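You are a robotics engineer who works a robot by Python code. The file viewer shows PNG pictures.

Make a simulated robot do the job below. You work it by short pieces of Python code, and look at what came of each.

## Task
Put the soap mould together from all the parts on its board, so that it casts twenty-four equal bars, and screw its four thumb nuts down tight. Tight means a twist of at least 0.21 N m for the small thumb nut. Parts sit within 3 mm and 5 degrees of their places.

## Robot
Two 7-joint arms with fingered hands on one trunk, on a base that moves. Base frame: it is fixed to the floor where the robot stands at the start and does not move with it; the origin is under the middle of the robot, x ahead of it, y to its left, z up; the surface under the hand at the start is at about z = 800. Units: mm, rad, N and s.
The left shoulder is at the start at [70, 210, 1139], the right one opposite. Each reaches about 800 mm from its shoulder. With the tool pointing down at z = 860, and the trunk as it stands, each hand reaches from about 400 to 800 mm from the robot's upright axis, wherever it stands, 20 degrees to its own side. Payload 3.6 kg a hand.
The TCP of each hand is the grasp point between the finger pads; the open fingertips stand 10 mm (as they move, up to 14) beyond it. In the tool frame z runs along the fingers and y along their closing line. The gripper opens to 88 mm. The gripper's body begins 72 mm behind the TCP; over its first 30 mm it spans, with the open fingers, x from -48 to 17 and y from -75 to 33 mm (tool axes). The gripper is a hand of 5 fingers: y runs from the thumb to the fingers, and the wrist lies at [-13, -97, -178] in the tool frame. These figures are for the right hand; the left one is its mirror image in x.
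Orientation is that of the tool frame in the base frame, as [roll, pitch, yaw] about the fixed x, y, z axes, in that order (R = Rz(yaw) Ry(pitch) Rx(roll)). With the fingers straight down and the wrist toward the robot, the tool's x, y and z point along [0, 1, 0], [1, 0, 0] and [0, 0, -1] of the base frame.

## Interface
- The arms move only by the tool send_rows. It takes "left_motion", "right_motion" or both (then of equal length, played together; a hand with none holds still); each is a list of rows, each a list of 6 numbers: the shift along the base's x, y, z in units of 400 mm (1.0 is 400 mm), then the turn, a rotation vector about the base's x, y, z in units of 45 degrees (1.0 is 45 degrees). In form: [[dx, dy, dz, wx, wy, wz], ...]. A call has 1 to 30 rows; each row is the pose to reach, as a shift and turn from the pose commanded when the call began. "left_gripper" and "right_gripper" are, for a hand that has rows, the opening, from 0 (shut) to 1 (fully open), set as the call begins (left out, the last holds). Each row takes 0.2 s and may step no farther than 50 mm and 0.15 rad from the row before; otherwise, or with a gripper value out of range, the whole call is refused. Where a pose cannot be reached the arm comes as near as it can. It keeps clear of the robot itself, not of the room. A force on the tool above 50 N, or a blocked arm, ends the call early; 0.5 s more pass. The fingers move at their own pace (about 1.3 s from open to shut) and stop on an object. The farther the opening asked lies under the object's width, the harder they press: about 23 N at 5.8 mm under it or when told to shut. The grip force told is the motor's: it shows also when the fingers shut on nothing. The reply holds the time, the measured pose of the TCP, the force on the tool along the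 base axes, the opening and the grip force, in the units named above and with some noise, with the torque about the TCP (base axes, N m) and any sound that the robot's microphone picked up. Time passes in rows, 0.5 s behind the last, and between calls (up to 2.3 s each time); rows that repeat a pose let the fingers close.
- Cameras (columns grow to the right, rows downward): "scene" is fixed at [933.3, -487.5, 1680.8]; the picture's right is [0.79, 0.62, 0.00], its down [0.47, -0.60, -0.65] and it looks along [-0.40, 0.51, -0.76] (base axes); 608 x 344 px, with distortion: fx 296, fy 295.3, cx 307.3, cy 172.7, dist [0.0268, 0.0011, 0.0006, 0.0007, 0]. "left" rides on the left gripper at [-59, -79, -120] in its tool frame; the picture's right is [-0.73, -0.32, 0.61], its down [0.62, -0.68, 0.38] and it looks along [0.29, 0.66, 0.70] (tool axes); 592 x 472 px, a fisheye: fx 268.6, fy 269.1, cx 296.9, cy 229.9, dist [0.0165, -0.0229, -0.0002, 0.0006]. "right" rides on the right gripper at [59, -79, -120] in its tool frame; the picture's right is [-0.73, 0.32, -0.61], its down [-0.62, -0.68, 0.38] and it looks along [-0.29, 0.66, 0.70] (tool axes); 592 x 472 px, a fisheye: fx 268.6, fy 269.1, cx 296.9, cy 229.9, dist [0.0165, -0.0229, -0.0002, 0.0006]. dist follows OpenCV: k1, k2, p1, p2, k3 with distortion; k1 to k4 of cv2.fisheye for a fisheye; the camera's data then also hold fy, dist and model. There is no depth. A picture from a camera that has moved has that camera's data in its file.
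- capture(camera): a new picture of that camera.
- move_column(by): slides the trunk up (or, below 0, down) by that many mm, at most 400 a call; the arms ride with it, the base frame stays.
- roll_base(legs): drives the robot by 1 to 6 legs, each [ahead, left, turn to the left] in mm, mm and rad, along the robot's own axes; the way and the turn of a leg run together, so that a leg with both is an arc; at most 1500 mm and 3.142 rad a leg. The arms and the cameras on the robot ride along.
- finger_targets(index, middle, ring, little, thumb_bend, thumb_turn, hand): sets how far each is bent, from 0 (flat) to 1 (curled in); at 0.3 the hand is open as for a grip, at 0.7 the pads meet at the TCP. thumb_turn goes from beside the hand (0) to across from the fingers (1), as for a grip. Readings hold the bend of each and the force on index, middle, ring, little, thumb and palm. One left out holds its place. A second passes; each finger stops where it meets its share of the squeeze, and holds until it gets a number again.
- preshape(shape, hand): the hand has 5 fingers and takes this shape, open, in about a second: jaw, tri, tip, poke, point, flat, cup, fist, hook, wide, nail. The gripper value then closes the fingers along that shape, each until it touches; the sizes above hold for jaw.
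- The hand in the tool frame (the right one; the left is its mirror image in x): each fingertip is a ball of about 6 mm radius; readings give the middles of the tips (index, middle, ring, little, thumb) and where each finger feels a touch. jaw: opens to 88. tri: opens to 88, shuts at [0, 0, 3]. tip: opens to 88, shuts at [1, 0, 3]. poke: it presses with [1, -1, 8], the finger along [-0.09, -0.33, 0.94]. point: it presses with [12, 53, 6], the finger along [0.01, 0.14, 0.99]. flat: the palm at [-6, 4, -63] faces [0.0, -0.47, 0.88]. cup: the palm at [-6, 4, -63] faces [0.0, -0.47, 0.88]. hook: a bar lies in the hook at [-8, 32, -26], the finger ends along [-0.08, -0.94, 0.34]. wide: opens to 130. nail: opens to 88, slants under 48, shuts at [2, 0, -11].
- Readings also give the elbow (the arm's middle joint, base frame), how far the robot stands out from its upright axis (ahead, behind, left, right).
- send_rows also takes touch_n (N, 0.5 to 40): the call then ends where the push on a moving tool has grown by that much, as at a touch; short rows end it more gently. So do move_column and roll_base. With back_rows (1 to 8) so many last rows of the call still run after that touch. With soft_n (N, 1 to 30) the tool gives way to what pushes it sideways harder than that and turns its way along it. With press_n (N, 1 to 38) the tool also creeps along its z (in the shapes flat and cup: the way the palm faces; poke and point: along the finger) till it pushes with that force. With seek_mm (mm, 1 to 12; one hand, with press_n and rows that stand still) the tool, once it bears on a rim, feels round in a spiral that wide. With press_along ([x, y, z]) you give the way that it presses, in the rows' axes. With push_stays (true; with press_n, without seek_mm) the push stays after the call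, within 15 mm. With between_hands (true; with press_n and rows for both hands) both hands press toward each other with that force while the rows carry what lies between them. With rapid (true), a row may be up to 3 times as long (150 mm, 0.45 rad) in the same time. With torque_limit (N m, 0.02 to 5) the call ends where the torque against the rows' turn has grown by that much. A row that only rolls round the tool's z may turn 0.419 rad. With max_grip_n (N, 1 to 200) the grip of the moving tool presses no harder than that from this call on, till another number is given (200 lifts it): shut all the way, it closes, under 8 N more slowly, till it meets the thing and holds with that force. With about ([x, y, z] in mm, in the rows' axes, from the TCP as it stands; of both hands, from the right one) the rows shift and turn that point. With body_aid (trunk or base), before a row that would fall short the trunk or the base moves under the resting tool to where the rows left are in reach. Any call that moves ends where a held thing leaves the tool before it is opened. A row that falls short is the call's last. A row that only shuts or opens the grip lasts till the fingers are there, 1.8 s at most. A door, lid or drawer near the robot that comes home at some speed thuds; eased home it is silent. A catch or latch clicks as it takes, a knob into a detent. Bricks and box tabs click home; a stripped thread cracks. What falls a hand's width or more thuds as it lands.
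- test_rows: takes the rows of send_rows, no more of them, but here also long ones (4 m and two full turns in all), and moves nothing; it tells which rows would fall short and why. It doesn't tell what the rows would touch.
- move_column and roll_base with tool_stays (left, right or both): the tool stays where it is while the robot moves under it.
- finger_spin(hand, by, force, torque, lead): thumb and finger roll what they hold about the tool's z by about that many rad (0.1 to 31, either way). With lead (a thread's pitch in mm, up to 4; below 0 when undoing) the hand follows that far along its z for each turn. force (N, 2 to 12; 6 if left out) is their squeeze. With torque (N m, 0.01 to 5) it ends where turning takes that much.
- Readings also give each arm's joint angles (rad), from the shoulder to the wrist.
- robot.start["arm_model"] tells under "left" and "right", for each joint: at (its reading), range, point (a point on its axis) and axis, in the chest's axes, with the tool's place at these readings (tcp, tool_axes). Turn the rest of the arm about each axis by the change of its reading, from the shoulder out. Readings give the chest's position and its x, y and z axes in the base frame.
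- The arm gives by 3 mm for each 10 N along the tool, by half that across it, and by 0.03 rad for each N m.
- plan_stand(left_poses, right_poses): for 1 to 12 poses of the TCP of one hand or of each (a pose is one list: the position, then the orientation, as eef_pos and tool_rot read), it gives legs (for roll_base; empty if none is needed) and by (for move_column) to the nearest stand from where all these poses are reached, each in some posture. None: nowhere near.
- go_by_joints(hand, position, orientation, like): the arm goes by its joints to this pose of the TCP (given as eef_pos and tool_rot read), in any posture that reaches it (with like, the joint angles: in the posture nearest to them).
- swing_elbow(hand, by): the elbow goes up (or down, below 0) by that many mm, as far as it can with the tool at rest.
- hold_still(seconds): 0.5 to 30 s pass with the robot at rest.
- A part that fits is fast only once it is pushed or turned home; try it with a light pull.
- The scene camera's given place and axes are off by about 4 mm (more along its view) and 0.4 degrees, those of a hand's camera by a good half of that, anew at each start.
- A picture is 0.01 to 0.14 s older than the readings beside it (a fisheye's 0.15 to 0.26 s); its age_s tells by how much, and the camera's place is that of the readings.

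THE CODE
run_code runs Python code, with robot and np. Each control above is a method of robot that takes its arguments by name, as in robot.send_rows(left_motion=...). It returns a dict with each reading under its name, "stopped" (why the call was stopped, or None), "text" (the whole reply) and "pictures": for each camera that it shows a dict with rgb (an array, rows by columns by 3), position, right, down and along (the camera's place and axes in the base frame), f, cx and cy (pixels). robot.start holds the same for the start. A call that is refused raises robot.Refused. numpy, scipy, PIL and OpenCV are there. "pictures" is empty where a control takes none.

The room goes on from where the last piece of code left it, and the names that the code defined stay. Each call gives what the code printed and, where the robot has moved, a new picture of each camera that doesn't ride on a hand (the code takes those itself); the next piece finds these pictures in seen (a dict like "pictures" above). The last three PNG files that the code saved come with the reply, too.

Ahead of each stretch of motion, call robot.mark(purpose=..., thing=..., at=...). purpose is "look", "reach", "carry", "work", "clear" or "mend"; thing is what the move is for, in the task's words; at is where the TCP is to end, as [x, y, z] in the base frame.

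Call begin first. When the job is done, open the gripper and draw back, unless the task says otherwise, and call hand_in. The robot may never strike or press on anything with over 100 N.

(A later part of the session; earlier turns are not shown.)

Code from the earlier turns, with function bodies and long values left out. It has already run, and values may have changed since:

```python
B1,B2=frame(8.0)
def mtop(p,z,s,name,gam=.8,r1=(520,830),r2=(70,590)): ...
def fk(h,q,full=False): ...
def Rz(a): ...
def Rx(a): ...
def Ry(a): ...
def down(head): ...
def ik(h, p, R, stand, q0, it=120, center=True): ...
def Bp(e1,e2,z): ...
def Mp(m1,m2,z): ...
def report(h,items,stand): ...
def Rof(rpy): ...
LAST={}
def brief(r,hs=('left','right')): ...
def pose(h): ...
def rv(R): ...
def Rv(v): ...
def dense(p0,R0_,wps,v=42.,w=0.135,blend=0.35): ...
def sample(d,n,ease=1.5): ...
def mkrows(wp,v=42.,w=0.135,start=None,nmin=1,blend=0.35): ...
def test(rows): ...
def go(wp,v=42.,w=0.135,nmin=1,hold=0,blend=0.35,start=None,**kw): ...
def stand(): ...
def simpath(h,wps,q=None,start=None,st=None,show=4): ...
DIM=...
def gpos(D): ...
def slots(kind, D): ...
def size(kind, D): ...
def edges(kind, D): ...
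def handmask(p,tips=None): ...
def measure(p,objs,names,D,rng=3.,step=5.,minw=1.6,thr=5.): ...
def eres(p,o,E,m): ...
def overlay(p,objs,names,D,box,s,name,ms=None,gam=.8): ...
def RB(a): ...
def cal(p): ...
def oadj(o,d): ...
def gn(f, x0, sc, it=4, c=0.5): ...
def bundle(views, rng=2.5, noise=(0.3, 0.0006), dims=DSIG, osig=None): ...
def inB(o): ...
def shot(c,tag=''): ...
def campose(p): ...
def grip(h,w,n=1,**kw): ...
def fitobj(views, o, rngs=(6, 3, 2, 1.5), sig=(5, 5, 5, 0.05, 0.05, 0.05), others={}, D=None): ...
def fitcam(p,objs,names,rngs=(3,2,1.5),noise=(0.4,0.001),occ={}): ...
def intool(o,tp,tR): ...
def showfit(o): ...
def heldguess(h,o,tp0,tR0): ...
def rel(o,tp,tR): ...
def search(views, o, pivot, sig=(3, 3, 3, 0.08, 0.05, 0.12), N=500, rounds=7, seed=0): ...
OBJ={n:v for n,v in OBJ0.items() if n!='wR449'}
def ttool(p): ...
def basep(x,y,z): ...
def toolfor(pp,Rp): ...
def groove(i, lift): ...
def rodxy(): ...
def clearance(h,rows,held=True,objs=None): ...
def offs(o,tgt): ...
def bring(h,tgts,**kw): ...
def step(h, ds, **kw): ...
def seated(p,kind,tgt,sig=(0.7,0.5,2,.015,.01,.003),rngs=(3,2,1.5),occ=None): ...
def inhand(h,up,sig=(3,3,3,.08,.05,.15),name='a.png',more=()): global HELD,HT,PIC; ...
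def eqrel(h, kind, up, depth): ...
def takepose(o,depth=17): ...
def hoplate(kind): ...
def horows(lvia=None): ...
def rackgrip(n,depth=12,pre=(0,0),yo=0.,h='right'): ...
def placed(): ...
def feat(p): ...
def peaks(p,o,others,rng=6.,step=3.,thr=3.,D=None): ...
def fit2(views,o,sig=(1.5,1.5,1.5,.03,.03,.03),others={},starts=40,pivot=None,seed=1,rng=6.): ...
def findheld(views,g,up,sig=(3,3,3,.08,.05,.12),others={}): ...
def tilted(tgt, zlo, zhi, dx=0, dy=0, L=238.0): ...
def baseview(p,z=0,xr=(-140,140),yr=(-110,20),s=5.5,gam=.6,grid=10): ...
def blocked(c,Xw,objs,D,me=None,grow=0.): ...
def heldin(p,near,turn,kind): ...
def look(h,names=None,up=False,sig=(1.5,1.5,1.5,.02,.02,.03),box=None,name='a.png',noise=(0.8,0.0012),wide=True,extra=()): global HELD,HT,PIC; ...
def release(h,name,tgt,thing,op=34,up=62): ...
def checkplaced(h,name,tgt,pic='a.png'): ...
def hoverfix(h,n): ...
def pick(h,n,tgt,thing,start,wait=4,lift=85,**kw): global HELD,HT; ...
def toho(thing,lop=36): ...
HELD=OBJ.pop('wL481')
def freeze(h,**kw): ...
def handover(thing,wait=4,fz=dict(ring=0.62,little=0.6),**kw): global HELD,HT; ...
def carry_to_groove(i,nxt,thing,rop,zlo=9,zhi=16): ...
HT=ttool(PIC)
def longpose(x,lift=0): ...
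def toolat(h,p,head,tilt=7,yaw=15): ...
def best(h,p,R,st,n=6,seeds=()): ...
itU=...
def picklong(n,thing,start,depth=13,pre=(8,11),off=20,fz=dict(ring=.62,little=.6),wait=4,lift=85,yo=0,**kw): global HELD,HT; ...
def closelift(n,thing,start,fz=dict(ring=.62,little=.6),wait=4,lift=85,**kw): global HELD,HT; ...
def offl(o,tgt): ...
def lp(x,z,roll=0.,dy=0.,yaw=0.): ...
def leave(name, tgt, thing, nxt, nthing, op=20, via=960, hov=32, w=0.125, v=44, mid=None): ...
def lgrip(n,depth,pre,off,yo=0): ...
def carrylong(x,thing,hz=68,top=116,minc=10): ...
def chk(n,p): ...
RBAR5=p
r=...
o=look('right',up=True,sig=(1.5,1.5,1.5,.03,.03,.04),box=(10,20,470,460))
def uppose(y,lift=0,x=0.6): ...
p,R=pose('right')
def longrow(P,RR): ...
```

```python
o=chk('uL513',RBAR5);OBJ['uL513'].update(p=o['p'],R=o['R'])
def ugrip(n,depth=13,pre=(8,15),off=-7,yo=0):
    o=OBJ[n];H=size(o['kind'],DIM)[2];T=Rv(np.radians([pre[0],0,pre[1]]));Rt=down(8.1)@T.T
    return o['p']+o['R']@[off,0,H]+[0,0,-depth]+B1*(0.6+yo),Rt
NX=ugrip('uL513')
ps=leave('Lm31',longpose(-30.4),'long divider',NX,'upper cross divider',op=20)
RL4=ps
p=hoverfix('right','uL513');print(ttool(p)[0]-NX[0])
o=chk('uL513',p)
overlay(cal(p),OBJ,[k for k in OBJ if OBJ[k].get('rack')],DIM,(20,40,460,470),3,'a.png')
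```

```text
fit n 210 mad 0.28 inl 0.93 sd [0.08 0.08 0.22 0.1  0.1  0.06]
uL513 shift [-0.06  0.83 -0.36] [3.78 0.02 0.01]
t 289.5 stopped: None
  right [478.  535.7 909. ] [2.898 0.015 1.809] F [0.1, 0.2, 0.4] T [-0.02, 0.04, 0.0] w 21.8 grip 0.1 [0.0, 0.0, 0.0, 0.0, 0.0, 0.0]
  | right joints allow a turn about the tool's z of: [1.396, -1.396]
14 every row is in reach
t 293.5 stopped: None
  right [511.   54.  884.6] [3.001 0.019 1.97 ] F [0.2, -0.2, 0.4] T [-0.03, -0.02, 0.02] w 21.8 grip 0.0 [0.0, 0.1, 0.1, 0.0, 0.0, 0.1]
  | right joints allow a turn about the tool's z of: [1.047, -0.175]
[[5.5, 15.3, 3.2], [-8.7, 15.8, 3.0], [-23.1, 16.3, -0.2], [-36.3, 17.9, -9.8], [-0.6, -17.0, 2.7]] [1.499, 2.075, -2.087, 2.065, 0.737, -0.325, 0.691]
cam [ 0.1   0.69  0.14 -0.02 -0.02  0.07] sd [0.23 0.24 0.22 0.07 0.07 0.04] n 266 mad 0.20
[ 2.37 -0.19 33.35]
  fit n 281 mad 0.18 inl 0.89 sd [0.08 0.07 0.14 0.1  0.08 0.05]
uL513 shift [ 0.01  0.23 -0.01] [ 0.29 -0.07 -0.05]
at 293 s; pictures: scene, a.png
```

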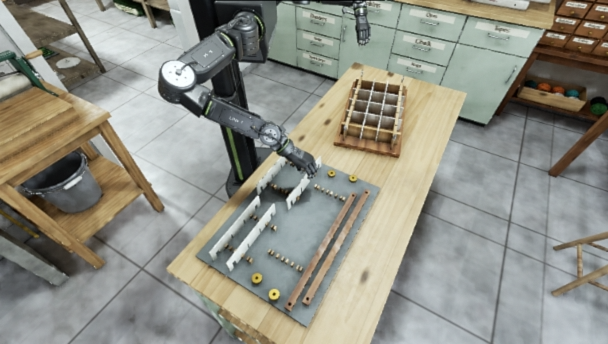

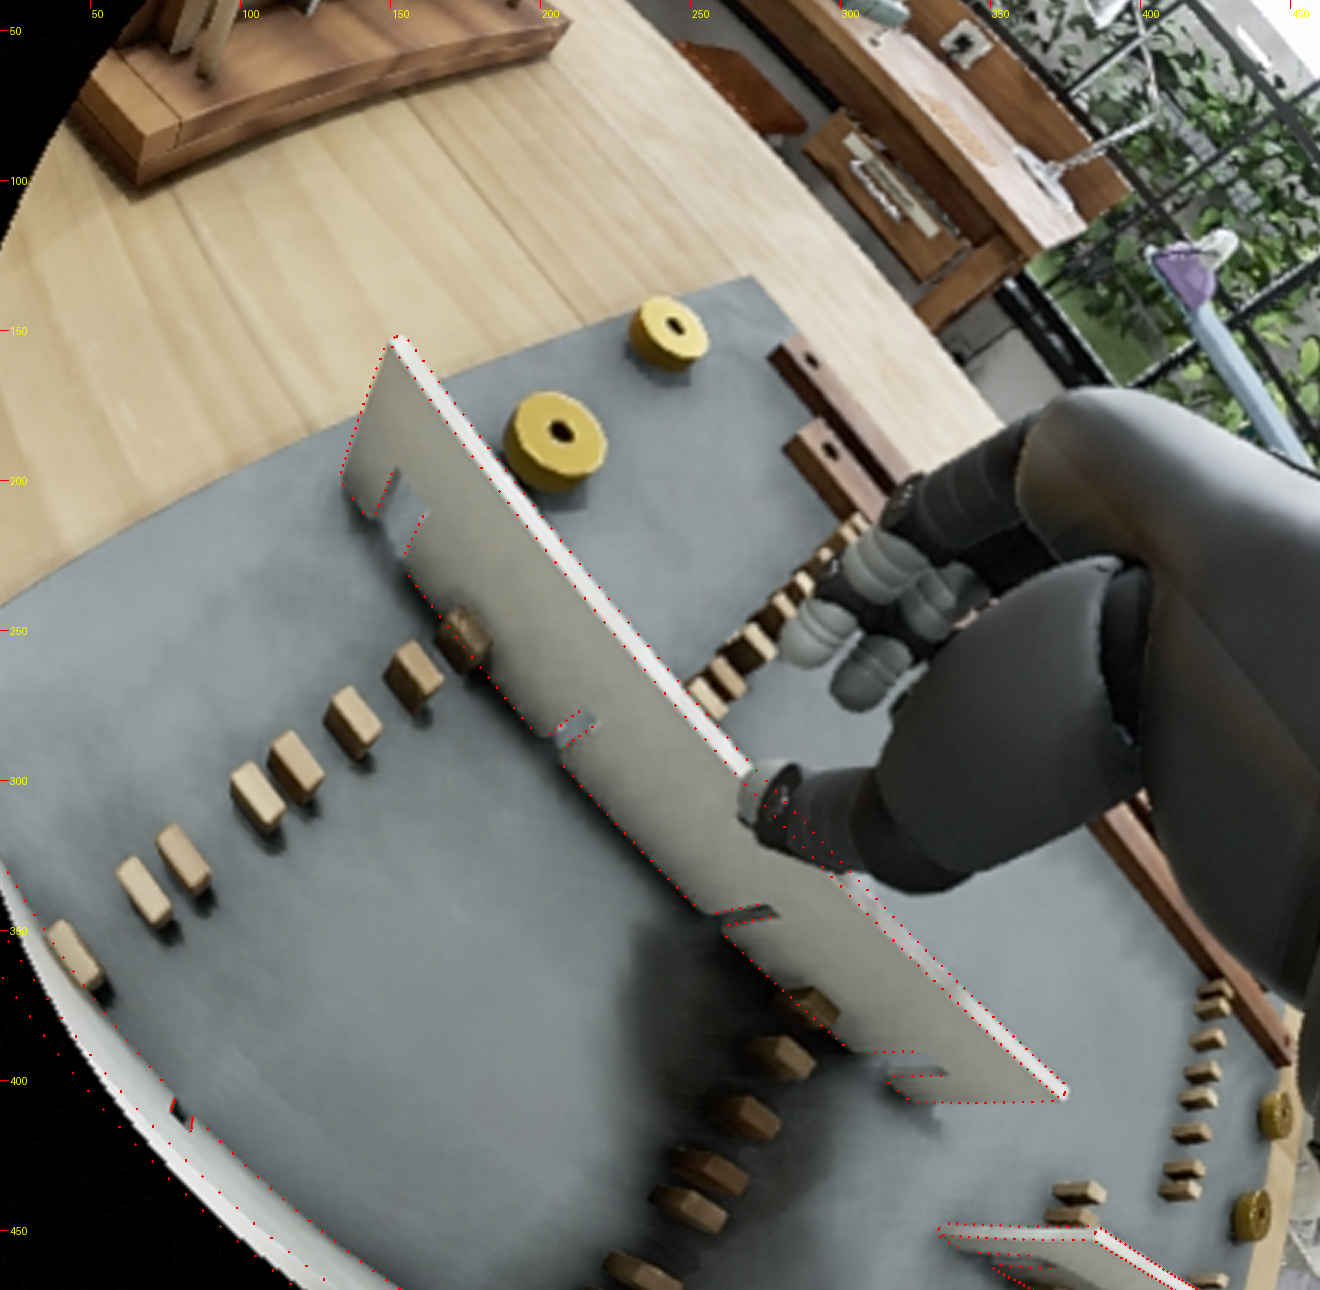

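```python
RNUT1=p
def pickup(n,thing,start,tgt,fz=dict(little=.35),wait=4,lift=80,**kw):
    global HELD,HT
    h='right';pg,Rg=tgt
    robot.mark(purpose='reach',thing=thing,at=list(pg))
    r=go({h:[(pg+[0,0,18],Rg),tgt]},v=12,touch_n=4,start={h:start})
    if r['stopped']: return False
    return closelift(n,thing,tgt,fz=fz,wait=wait,lift=lift,**kw)
if pickup('uL513','upper cross divider',ttool(p),ugrip('uL513',yo=1.5)):
    o=inhand('right',True,sig=(2,2,2,.08,.06,.1))
```

```text
t 295.4 stopped: None
  right [508.3  52.6 850.6] [3.002 0.02  1.975] F [-0.5, 1.3, -0.4] T [-0.01, 0.0, -0.02] w 21.8 grip 0.1 [0.0, 0.1, 0.1, 0.1, 0.0, 0.0]
  | right joints allow a turn about the tool's z of: [0.698, -0.175]
t 297.4 stopped: None
  right [508.6  52.6 850.4] [3.002 0.02  1.975] F [0.9, 0.3, 1.2] T [0.0, -0.04, 0.02] w 0.1 grip 23.0 [11.7, 8.1, 1.9, 0.0, 21.0, 0.0]
  | right joints allow a turn about the tool's z of: [0.698, -0.175]
  tips [[7.2, 5.4, 2.8], [-4.8, 3.3, 3.5], [-22.7, -1.0, -0.7], [-36.3, 1.1, -10.3], [2.8, -6.2, 2.1]]
t 298.5 stopped: None
  right [508.5  52.5 850.4] [3.002 0.018 1.979] F [0.6, 0.2, 0.1] T [0.02, 0.0, 0.02] w 0.0 grip 21.4 [11.7, 8.3, 2.2, 0.0, 21.3, 0.0]
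  tips [[6.0, 6.1, 3.6], [-5.9, 3.2, 2.8], [-22.7, -1.0, -0.7], [-37.0, 31.7, -8.7], [1.9, -5.9, 2.5]] [0.7, 0.71, 0.72, 0.47, 0.68, 1.0]
t 300.4 stopped: None
  right [507.9  53.5 928.3] [3.002 0.018 1.978] F [0.0, -1.5, -0.2] T [-0.01, 0.0, -0.02] w 0.0 grip 22.4 [12.8, 7.8, 1.8, 0.0, 22.1, 0.1]
  | right joints allow a turn about the tool's z of: [1.222, 0.0]
[[6.0, 6.1, 3.6], [-5.9, 3.2, 2.8], [-22.7, -1.0, -0.7], [-35.7, 33.5, -9.6], [3.4, -5.9, 0.8]]
  fit n 257 mad 0.13 inl 0.87 sd [0.13 0.1  0.1  0.12 0.08 0.07]
  scores [np.float64(0.64), np.float64(0.62)]
  in tool: near edge [ -5.29   0.97 -14.28] turn deg [ 7.99 -0.27 16.99]
at 300 s; pictures: scene, a.png
```

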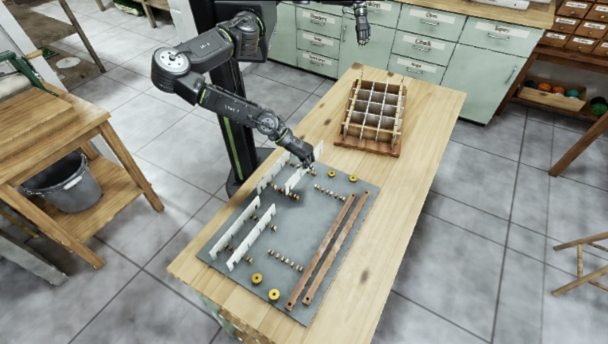

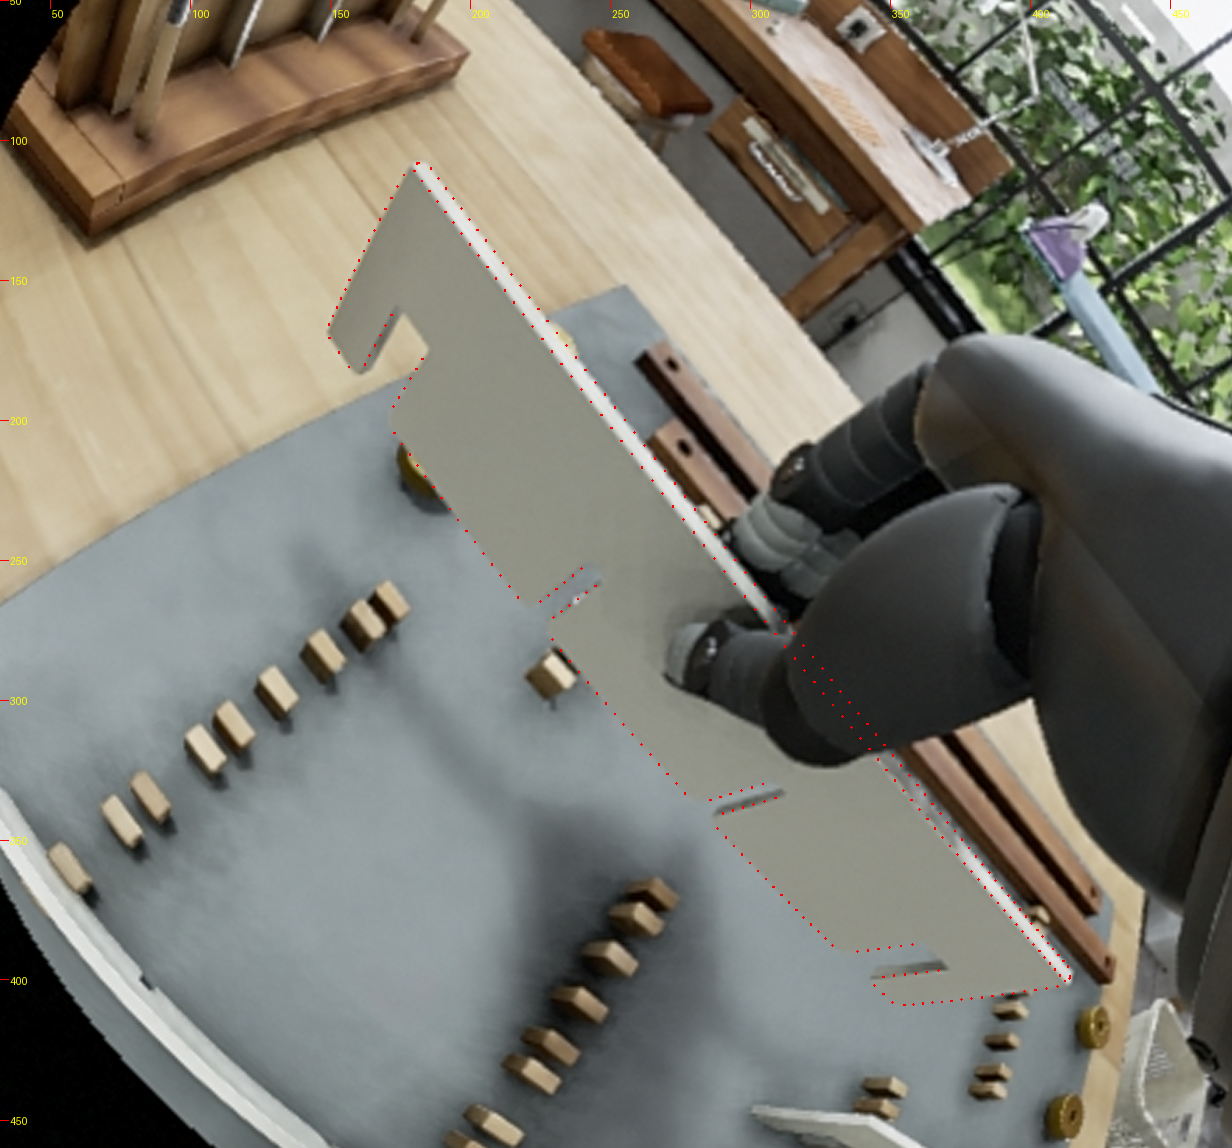

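```python
def up_(y,z,x=0.6,pitch=0.,yaw=0.):
    pp,Rp=uppose(y,z,x);Rb=OBJ['base']['R'];return pp,Rv(Rb[:,2]*np.radians(yaw))@Rv(Rb[:,1]*np.radians(pitch))@Rp
def carryup(y,thing,hz=70,top=112,opts=None):
    h='right';p,R=pose(h)
    pb,Rb_=toolfor(*uppose(y,hz));pa,Ra_=toolfor(*uppose(y,top));ok=False
    for f,g,dx,z in opts or [(.35,.35,0,990),(.35,.35,60,990),(.4,.2,80,990),(.3,.5,80,990),(.3,.1,120,985),(.5,.5,120,995)]:
        m=p+(pa-p)*f+[dx,0,0];m[2]=z
        rows=mkrows({h:[(m,Rv(rv(Ra_@R.T)*g)@R),(pa,Ra_),(pb,Rb_)]},v=40,w=.125,blend=.2)
        t=robot.test_rows(**rows)['text'];print(len(rows[h+'_motion']),t.split('\n')[0][:160])
        if 'every row is in reach' in t: ok=True;break
    c=clearance(h,rows)
    if ok and min(c[:-2])>12:
        robot.mark(purpose='carry',thing=thing,at=list(pb))
        for k in rows: rows[k]+=[rows[k][-1]]*2
        r=robot.send_rows(**rows);brief(r,[h]);print(r['right_fingertips'],r['right_joint angles']);return True
def offu(o,tgt):
    pp,Rp=tgt;L,t,H=size(o['kind'],DIM);Rb=OBJ['base']['R']
    for nm,x,z in (('near bottom',-97,0),('mid  bottom',0,0),('far  bottom',97,0),('mid  top   ',0,H)):
        print('   ',nm,Rb.T@(o['p']+o['R']@[x,0,z]-pp-Rp@[x,0,z]))
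    print('    turn (mould axes, deg)',np.degrees(Rb.T@rv(o['R']@Rp.T)))
    tp,tR=HT;print('    tips in the plate (x, y, over top)',[(o['R'].T@(tp+tR@np.array(t_)-o['p'])-[0,0,H]).round(0).tolist() for t_ in LAST['right_fingertips']])
if carryup(125.7,'upper cross divider'):
    o=look('right',up=True,sig=(2,2,2,.05,.05,.1),box=(30,30,470,460));offu(o,uppose(125.7))
```

```text
18 every row is in reach
clearance [60, 78, 77, 62, 59, 52, 40, 35, 54, 61, 60, 59, 57, 57, 55, 53, 23, 12]
t 305.6 stopped: None
  right [452.  674.5 935.1] [ 3.009  0.017 -2.463] F [0.8, 0.3, -1.6] T [0.01, 0.01, 0.02] w 0.0 grip 21.7 [13.2, 6.9, 1.5, 0.0, 21.3, 0.0]
  | right joints allow a turn about the tool's z of: [2.967, -0.175]
[[6.0, 6.1, 3.6], [-5.9, 3.2, 2.8], [-22.7, -1.0, -0.7], [-35.7, 35.1, -9.5], [3.6, -5.6, 0.9]] [1.285, 0.154, -1.307, 0.794, 1.937, -1.175, -1.243]
  fit n 258 mad 0.14 inl 0.93 sd [0.1  0.1  0.09 0.11 0.07 0.06]
  scores [np.float64(0.78), np.float64(0.78)]
cam [-0.18  0.83 -0.06 -0.06  0.02  0.12] sd [0.16 0.16 0.14 0.05 0.05 0.04] n 473 mad 0.24
  fit n 258 mad 0.14 inl 0.94 sd [0.1  0.1  0.09 0.11 0.07 0.06]
  in tool: near edge [ -5.43   1.09 -14.11] turn deg [ 8.78 -0.12 18.32]
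    near bottom [ 1.77  0.94 68.83]
    mid  bottom [ 1.73 -1.68 68.83]
    far  bottom [ 1.7  -4.3  68.84]
    mid  top    [ 1.76 -0.62 68.82]
    turn (mould axes, deg) [-1.1   0.01 -1.55]
    tips in the plate (x, y, over top) [[-13.0, 4.0, -17.0], [-1.0, 5.0, -16.0], [17.0, 5.0, -13.0], [18.0, 42.0, 1.0], [-7.0, -7.0, -16.0]]
at 306 s; pictures: scene, a.png
```

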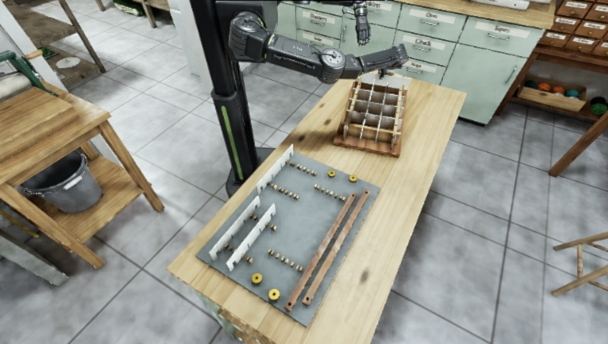

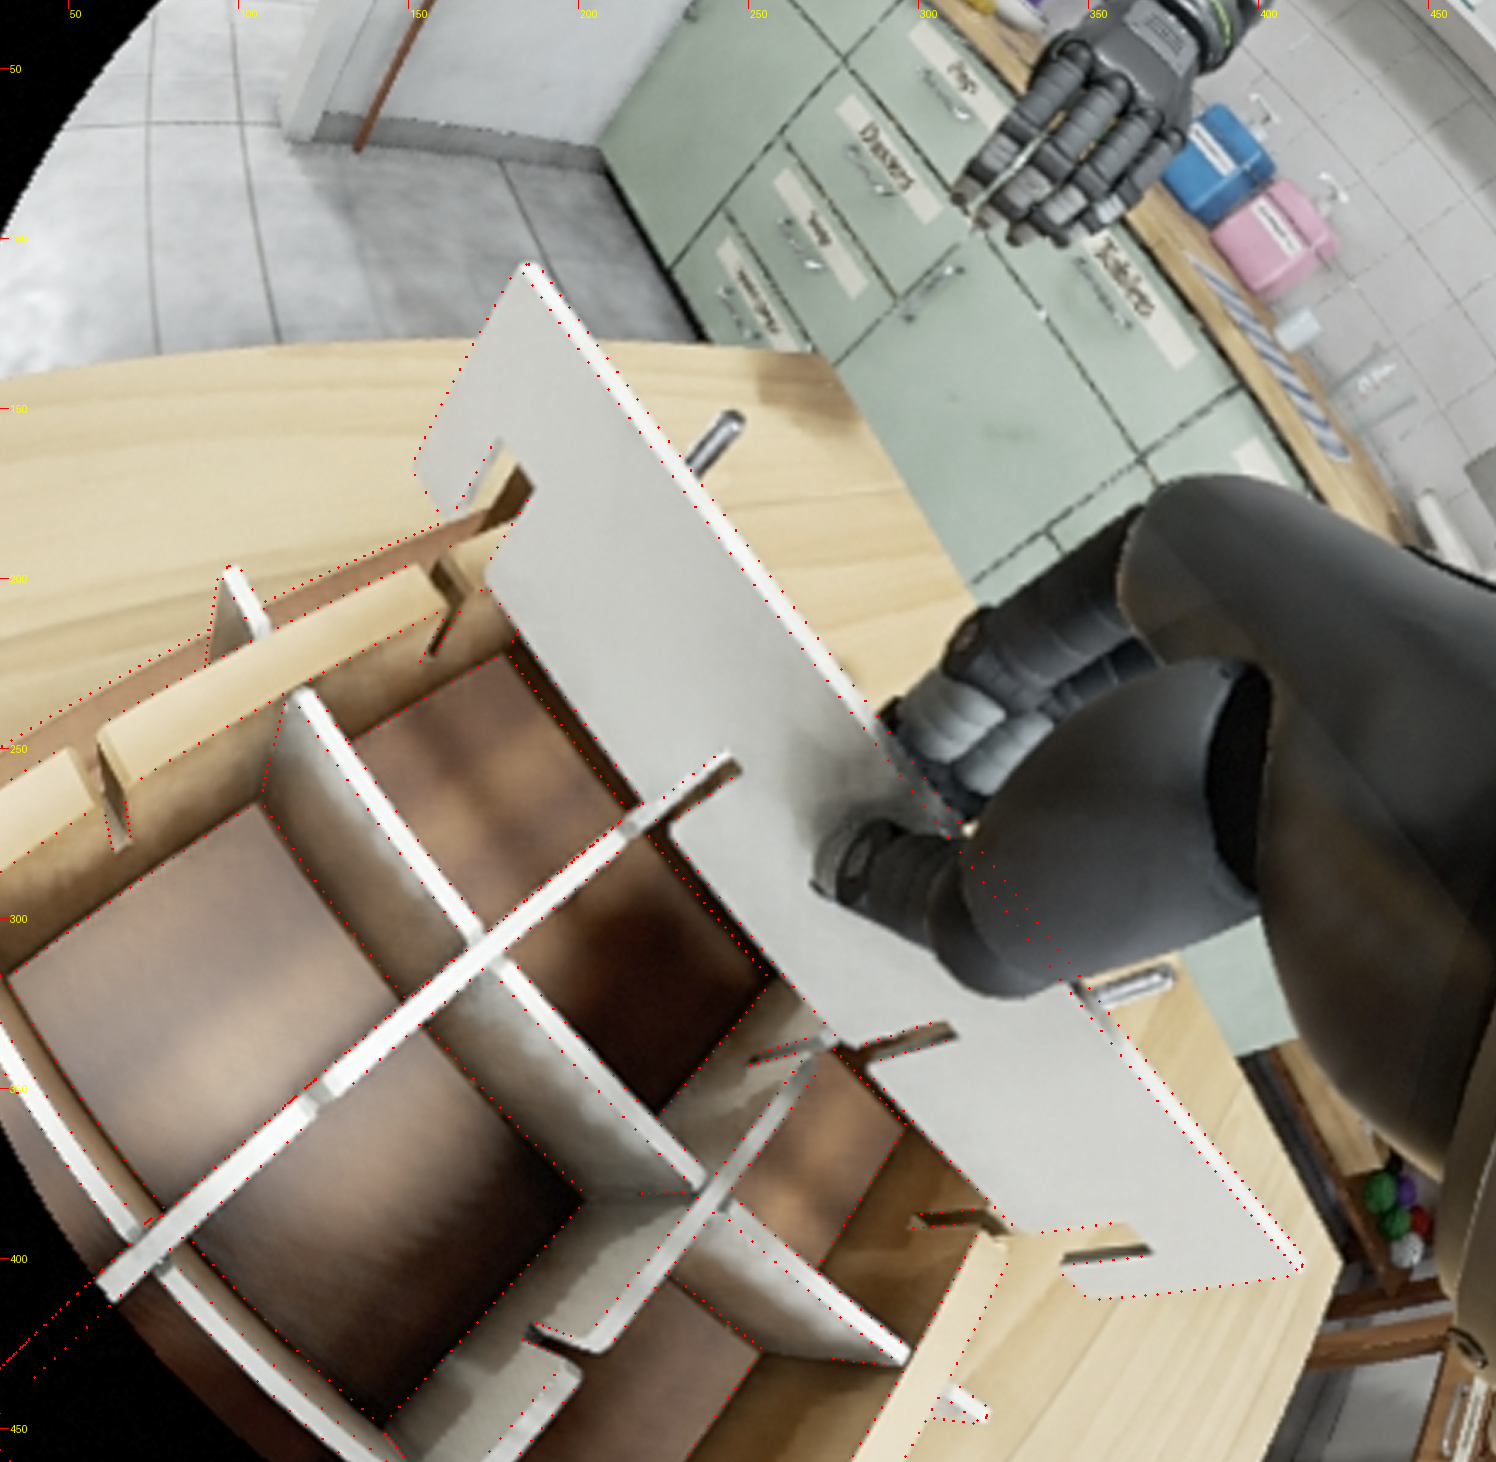

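```python
Y=125.7
robot.mark(purpose='carry',thing='upper cross divider',at=list(toolfor(*uppose(Y))[0]))
r=bring('right',[up_(Y,61),up_(Y,37)],v=4,w=.016,touch_n=4)
r=freeze('right',little=0.15)
o=look('right',up=True,sig=(1.5,1.5,1.5,.03,.03,.05),box=(30,30,470,460));offu(o,uppose(Y))
```

```text
t 308.0 stopped: None
  right [446.9 672.8 903.5] [ 2.986  0.02  -2.438] F [-0.1, 0.7, -0.2] T [0.0, 0.01, -0.03] w 0.0 grip 21.6 [13.3, 7.2, 1.6, 0.0, 21.3, 0.0]
  | right joints allow a turn about the tool's z of: [0.698, -0.175]
t 308.9 stopped: None
  right [447.  672.8 903.3] [ 2.986  0.02  -2.438] F [-0.3, 0.8, -0.3] T [0.01, -0.01, 0.02] w 0.0 grip 21.8 [13.6, 7.3, 1.6, 0.0, 21.9, 0.0]
  tips [[6.0, 6.1, 3.6], [-5.9, 3.2, 2.8], [-22.7, -1.0, -0.7], [-36.8, 44.8, -13.4], [4.0, -5.6, 0.6]] [0.7, 0.71, 0.72, 0.34, 0.68, 1.0]
  fit n 229 mad 0.11 inl 0.96 sd [0.1  0.1  0.1  0.11 0.07 0.07]
  scores [np.float64(0.82), np.float64(0.81)]
cam [-1.86  1.62  0.73 -0.08 -0.02  0.08] sd [0.14 0.13 0.12 0.05 0.05 0.04] n 375 mad 0.24
  fit n 220 mad 0.10 inl 0.95 sd [0.11 0.1  0.1  0.11 0.07 0.07]
  in tool: near edge [ -5.37   1.   -14.11] turn deg [ 7.98 -0.22 18.28]
    near bottom [-1.74  0.92 37.29]
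    mid  bottom [-1.75  0.63 37.04]
    far  bottom [-1.75  0.33 36.78]
    mid  top    [-1.6  -0.25 37.03]
    turn (mould axes, deg) [ 0.91  0.15 -0.18]
    tips in the plate (x, y, over top) [[-13.0, 4.0, -17.0], [-1.0, 5.0, -16.0], [17.0, 5.0, -13.0], [16.0, 51.0, 6.0], [-7.0, -7.0, -16.0]]
at 309 s; pictures: scene, a.png
```

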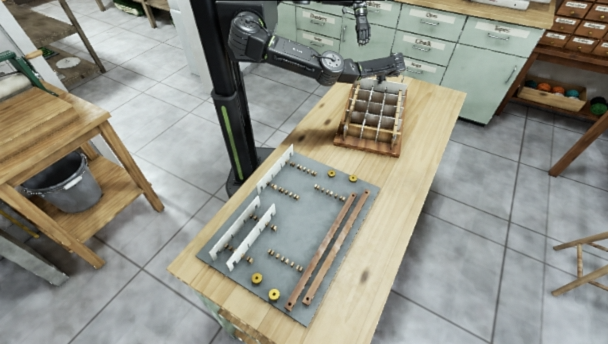

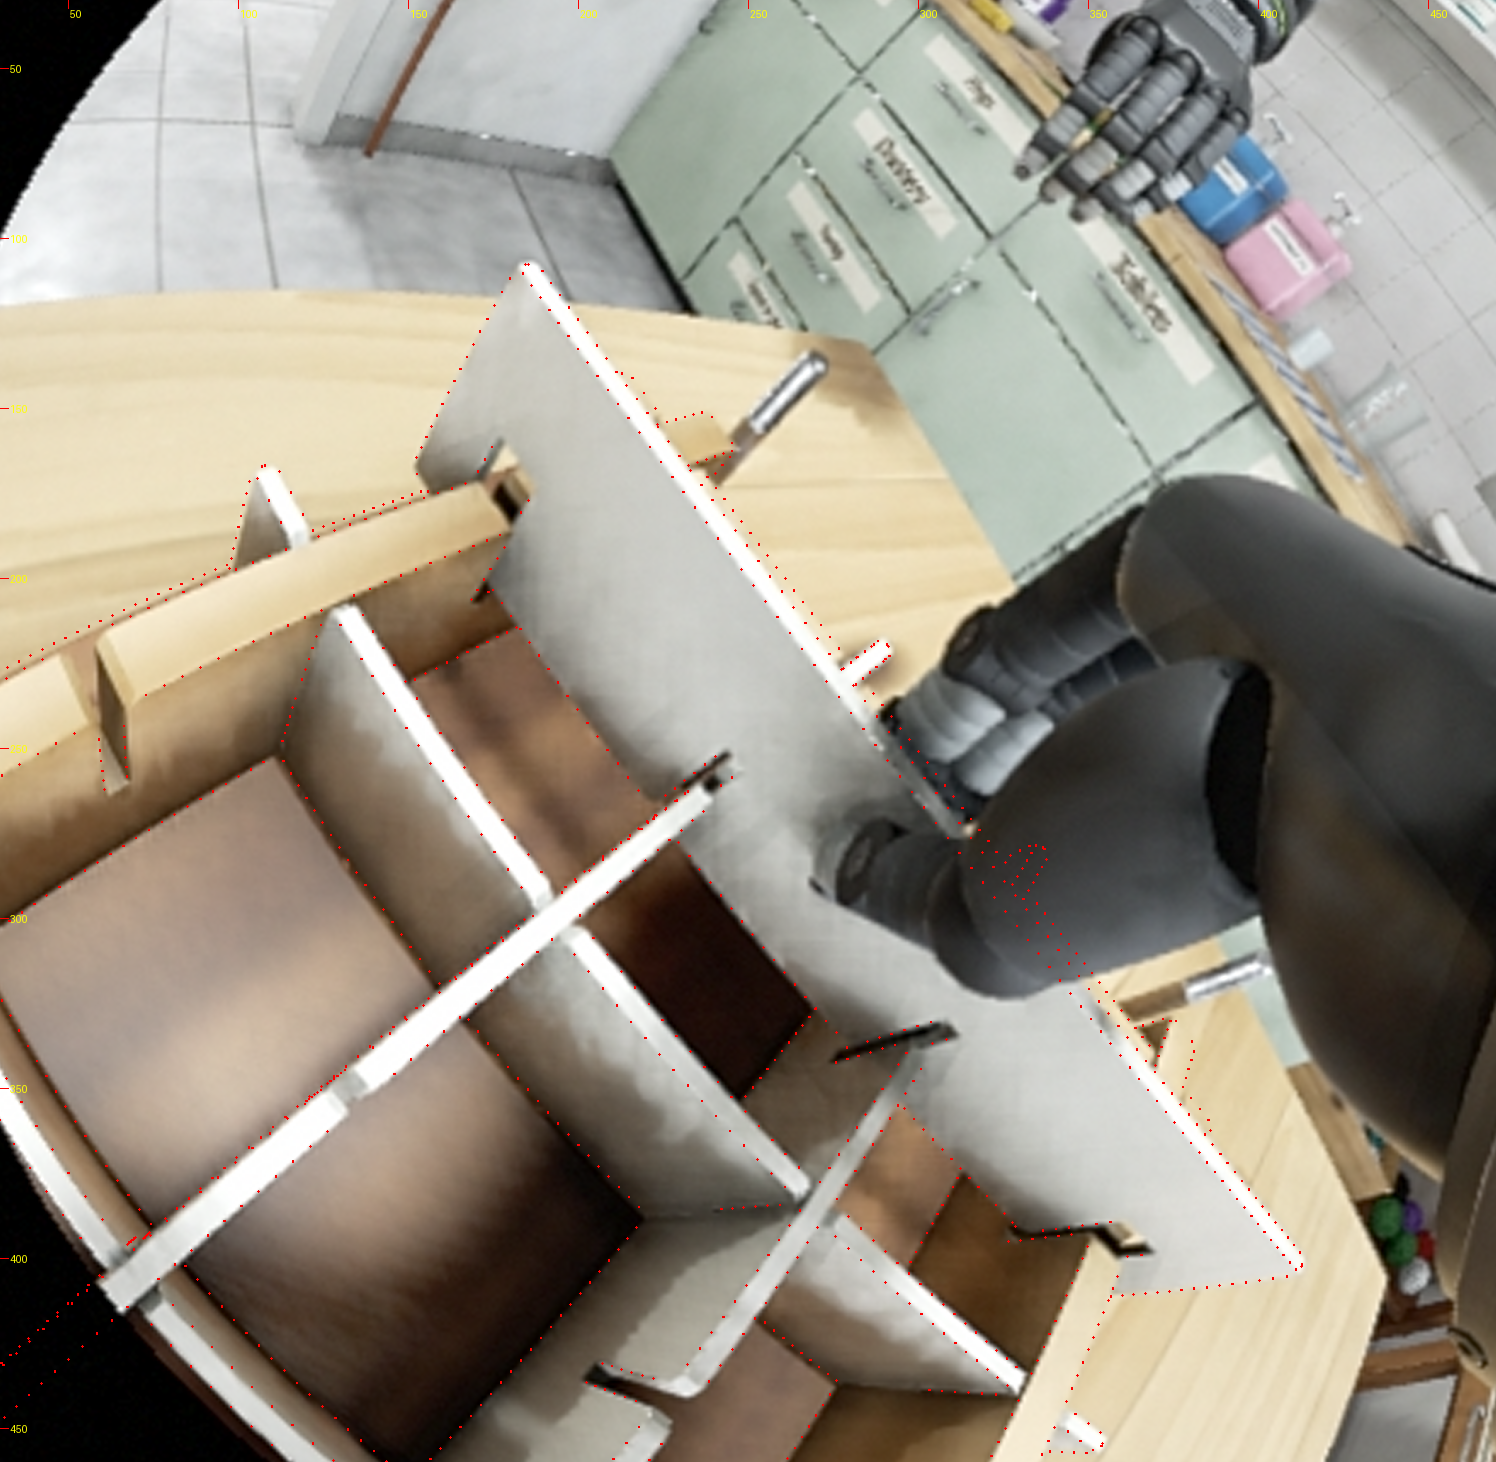

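```python
r=bring('right',[up_(Y+.1,33,.9),up_(Y+.1,-1.2,.8)],v=3.2,w=.012,hold=1,touch_n=5)
o=look('right',up=True,sig=(1.5,1.5,1.5,.03,.03,.04),box=(30,30,470,460));offu(o,uppose(Y))
```

```text
t 312.1 stopped: None
  right [451.5 674.8 865.3] [ 3.009  0.017 -2.43 ] F [-1.5, -0.6, 0.2] T [0.02, -0.03, 0.03] w 0.0 grip 21.3 [13.2, 7.2, 1.7, 0.1, 21.7, 0.0]
  | right joints allow a turn about the tool's z of: [0.698, 0.0]
  fit n 132 mad 0.07 inl 0.95 sd [0.16 0.22 0.2  0.69 0.14 0.16]
  scores [np.float64(0.82), np.float64(0.85)]
cam [-2.31 -0.19  0.53 -0.04 -0.01  0.02] sd [0.1  0.1  0.08 0.04 0.04 0.03] n 355 mad 0.23
  fit n 133 mad 0.07 inl 0.95 sd [0.16 0.22 0.19 0.56 0.13 0.15]
  in tool: near edge [ -5.61   0.51 -14.88] turn deg [ 8.35 -0.09 18.77]
    near bottom [ 1.03 -0.19  0.66]
    mid  bottom [ 1.03 -0.4   0.53]
    far  bottom [ 1.03 -0.61  0.4 ]
    mid  top    [1.11 0.03 0.53]
    turn (mould axes, deg) [-0.44  0.08 -0.12]
    tips in the plate (x, y, over top) [[-13.0, 4.0, -18.0], [-1.0, 5.0, -17.0], [16.0, 6.0, -14.0], [16.0, 55.0, 8.0], [-8.0, -7.0, -16.0]]
at 312 s; pictures: scene, a.png
```

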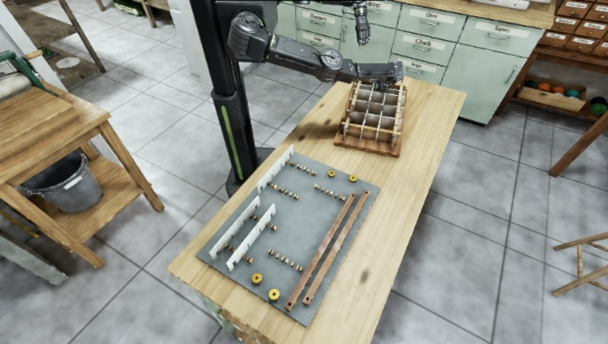

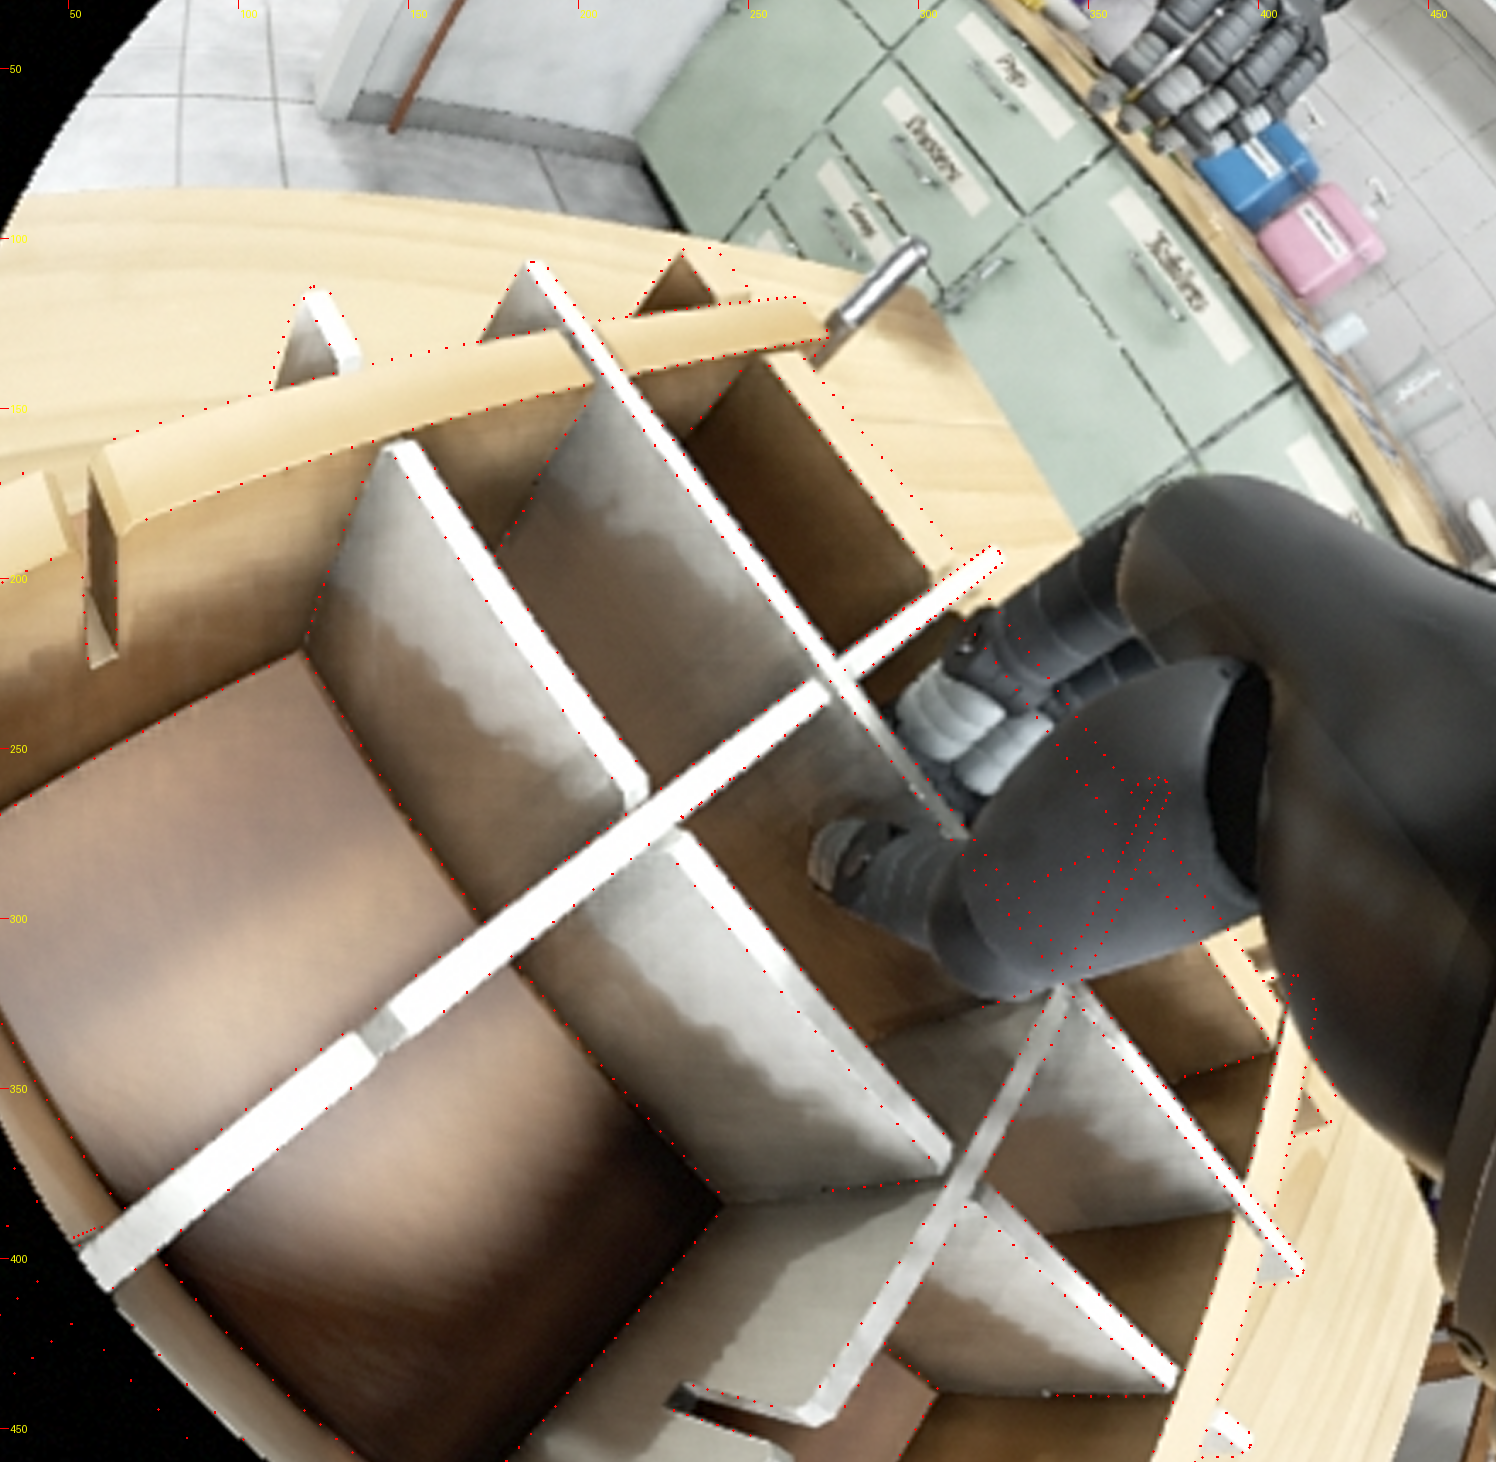

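```python
def flypaths(pg,Rg,hov=32,up=45,v=44,w=.125,opts=None,h='right'):
    p,R=pose(h)
    for f,g,dx,z in opts or [(.2,.15,0,965),(.35,.35,60,965),(.4,.5,100,965),(.4,.2,100,965),(.3,.6,120,965),(.5,.5,160,970),(.5,.8,160,970),(.3,.3,200,970)]:
        m=p+(pg-p)*f+[dx,0,0];m[2]=z;m2=pg+(m-pg)*.12;m2[2]=pg[2]+80
        rows=mkrows({h:[(p+[0,0,up+15],R),(m,Rv(rv(Rg@R.T)*g)@R),(m2,Rg),(pg+[0,0,hov],Rg)]},v=v,w=w,blend=.25)
        k=h+'_motion';rows[k]=[[0,0,8/400,0,0,0]]+([[0,0,22/400,0,0,0]] if rows[k][0][2]*400>30 else [])+rows[k]
        t=robot.test_rows(**rows)['text'];print(len(rows[k]),t.split('\n')[0][:150])
        if 'every row is in reach' in t: return rows
def leaveu(name,tgt,thing,nxt,nthing,b=.61,**kw):
    h='right';p,R=pose(h)
    rows=flypaths(*nxt,**kw)
    if rows is None: return False
    print([np.round(np.array(x[:3])*400) .tolist() for x in rows['right_motion'][:6]])
    OBJ[name]=dict(kind=HELD['kind'],p=HELD['p'].copy(),R=tgt[1],sig=np.array([1,.7,1.5,.03,.003,.003]));OBJ[name]['p'][2]=tgt[0][2]
    robot.mark(purpose='clear',thing=thing,at=list(p+[0,0,60]))
    r=freeze(h,index=b,middle=b,ring=b,thumb_bend=b)
    if max(r['right_finger forces'])>1.5: print('still touching');return False
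    robot.mark(purpose='reach',thing=nthing,at=list(nxt[0]))
    rows['right_motion']+=[rows['right_motion'][-1]]*2
    r=robot.send_rows(**rows);brief(r,[h]);print(r['right_fingertips'],r['right_joint angles']);return True
NX=ugrip('uR481',pre=(8,17))
if leaveu('U126',uppose(Y),'upper cross divider',NX,'upper cross divider'):
    p=hoverfix('right','uR481');print(ttool(p)[0]-NX[0])
    o=chk('uR481',p)
    overlay(cal(p),OBJ,[k for k in OBJ if OBJ[k].get('rack')],DIM,(20,40,460,470),3,'a.png')
```

```text
24 every row is in reach
[[0.0, 0.0, 8.0], [0.0, 0.0, 15.0], [0.0, -5.0, 59.0], [4.0, -49.0, 71.0], [7.0, -93.0, 81.0], [10.0, -137.0, 90.0]]
t 314.3 stopped: None
  right [450.4 674.9 865.8] [ 3.008  0.018 -2.428] F [-1.0, -0.4, 0.1] T [-0.02, 0.02, -0.03] w 18.5 grip 0.0 [0.1, 0.1, 0.0, 0.1, 0.1, 0.1]
  tips [[4.7, 16.4, 3.0], [-9.5, 15.4, 2.4], [-22.5, 15.4, 1.0], [-39.8, 54.8, -21.3], [-3.8, -15.9, 2.6]] [0.61, 0.61, 0.61, 0.18, 0.6, 1.0]
t 320.8 stopped: None
  right [ 516.7 -218.1  885. ] [2.998 0.022 2.003] F [0.1, 0.9, -0.3] T [-0.01, 0.02, 0.01] w 18.4 grip 0.0 [0.0, 0.0, 0.1, 0.1, 0.1, 0.0]
  | right joints allow a turn about the tool's z of: [0.873, -0.349]
[[4.7, 16.4, 3.0], [-9.5, 15.4, 2.4], [-22.5, 15.4, 1.0], [-39.8, 56.2, -22.1], [-3.8, -15.9, 2.6]] [1.902, 2.114, -2.147, 0.988, 2.409, -0.878, -1.377]
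cam [ 1.04 -0.18  0.21  0.06  0.02 -0.06] sd [0.21 0.22 0.14 0.06 0.06 0.04] n 353 mad 0.22
[-0.35 -0.65 33.64]
  fit n 280 mad 0.17 inl 0.84 sd [0.07 0.09 0.14 0.13 0.08 0.06]
uR481 shift [ 0.04 -0.37 -0.  ] [-0.39 -0.07 -0.07]
at 321 s; pictures: scene, a.png
```

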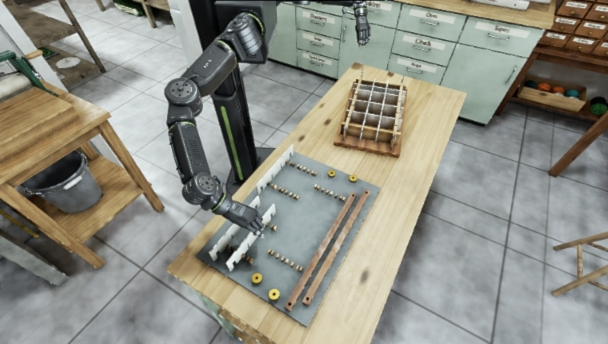

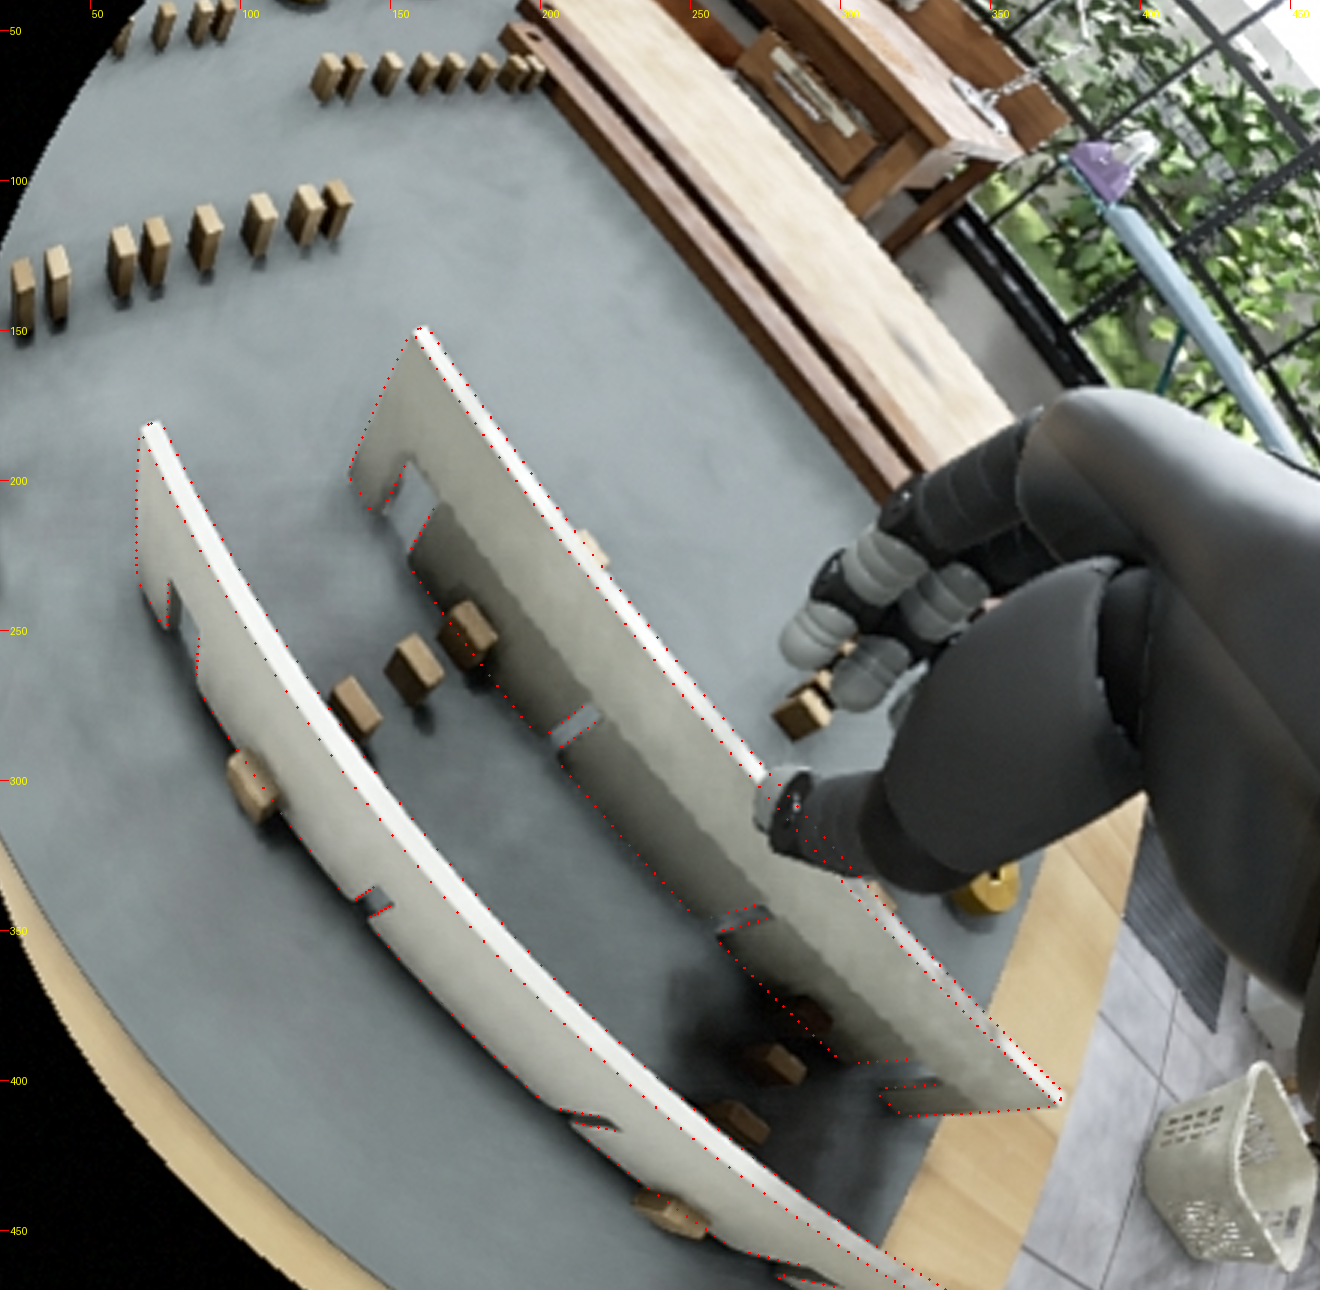

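```python
RNUT2=p
tgt=ugrip('uR481',pre=(7,13),off=-7)
robot.mark(purpose='reach',thing='upper cross divider',at=list(tgt[0]))
r=go({'right':[(tgt[0]+[0,0,18],tgt[1]),tgt]},v=12,touch_n=4,start={'right':ttool(p)})
if not r['stopped']:
    r=freeze('right',index=.85,middle=.85,ring=.85,thumb_bend=.85)
```

```text
t 322.8 stopped: None
  right [ 516.  -217.2  848.1] [3.019 0.016 1.937] F [-0.5, 0.4, -0.4] T [0.01, -0.01, -0.01] w 18.4 grip 0.0 [0.0, 0.1, 0.1, 0.1, 0.1, 0.0]
  | right joints allow a turn about the tool's z of: [0.698, -0.349]
t 323.9 stopped: None
  right [ 515.5 -217.   848.6] [3.024 0.014 1.943] F [-2.3, 0.0, 0.0] T [-0.01, 0.08, 0.14] w 0.0 grip 22.6 [7.4, 6.9, 7.0, 0.0, 23.4, 0.0]
  tips [[5.7, 6.9, 0.9], [-8.5, 4.8, -1.5], [-21.0, 0.7, -5.4], [-39.8, 56.2, -22.1], [0.9, -4.8, 1.9]] [0.71, 0.72, 0.73, 0.16, 0.67, 1.0]
at 324 s; pictures: scene
```

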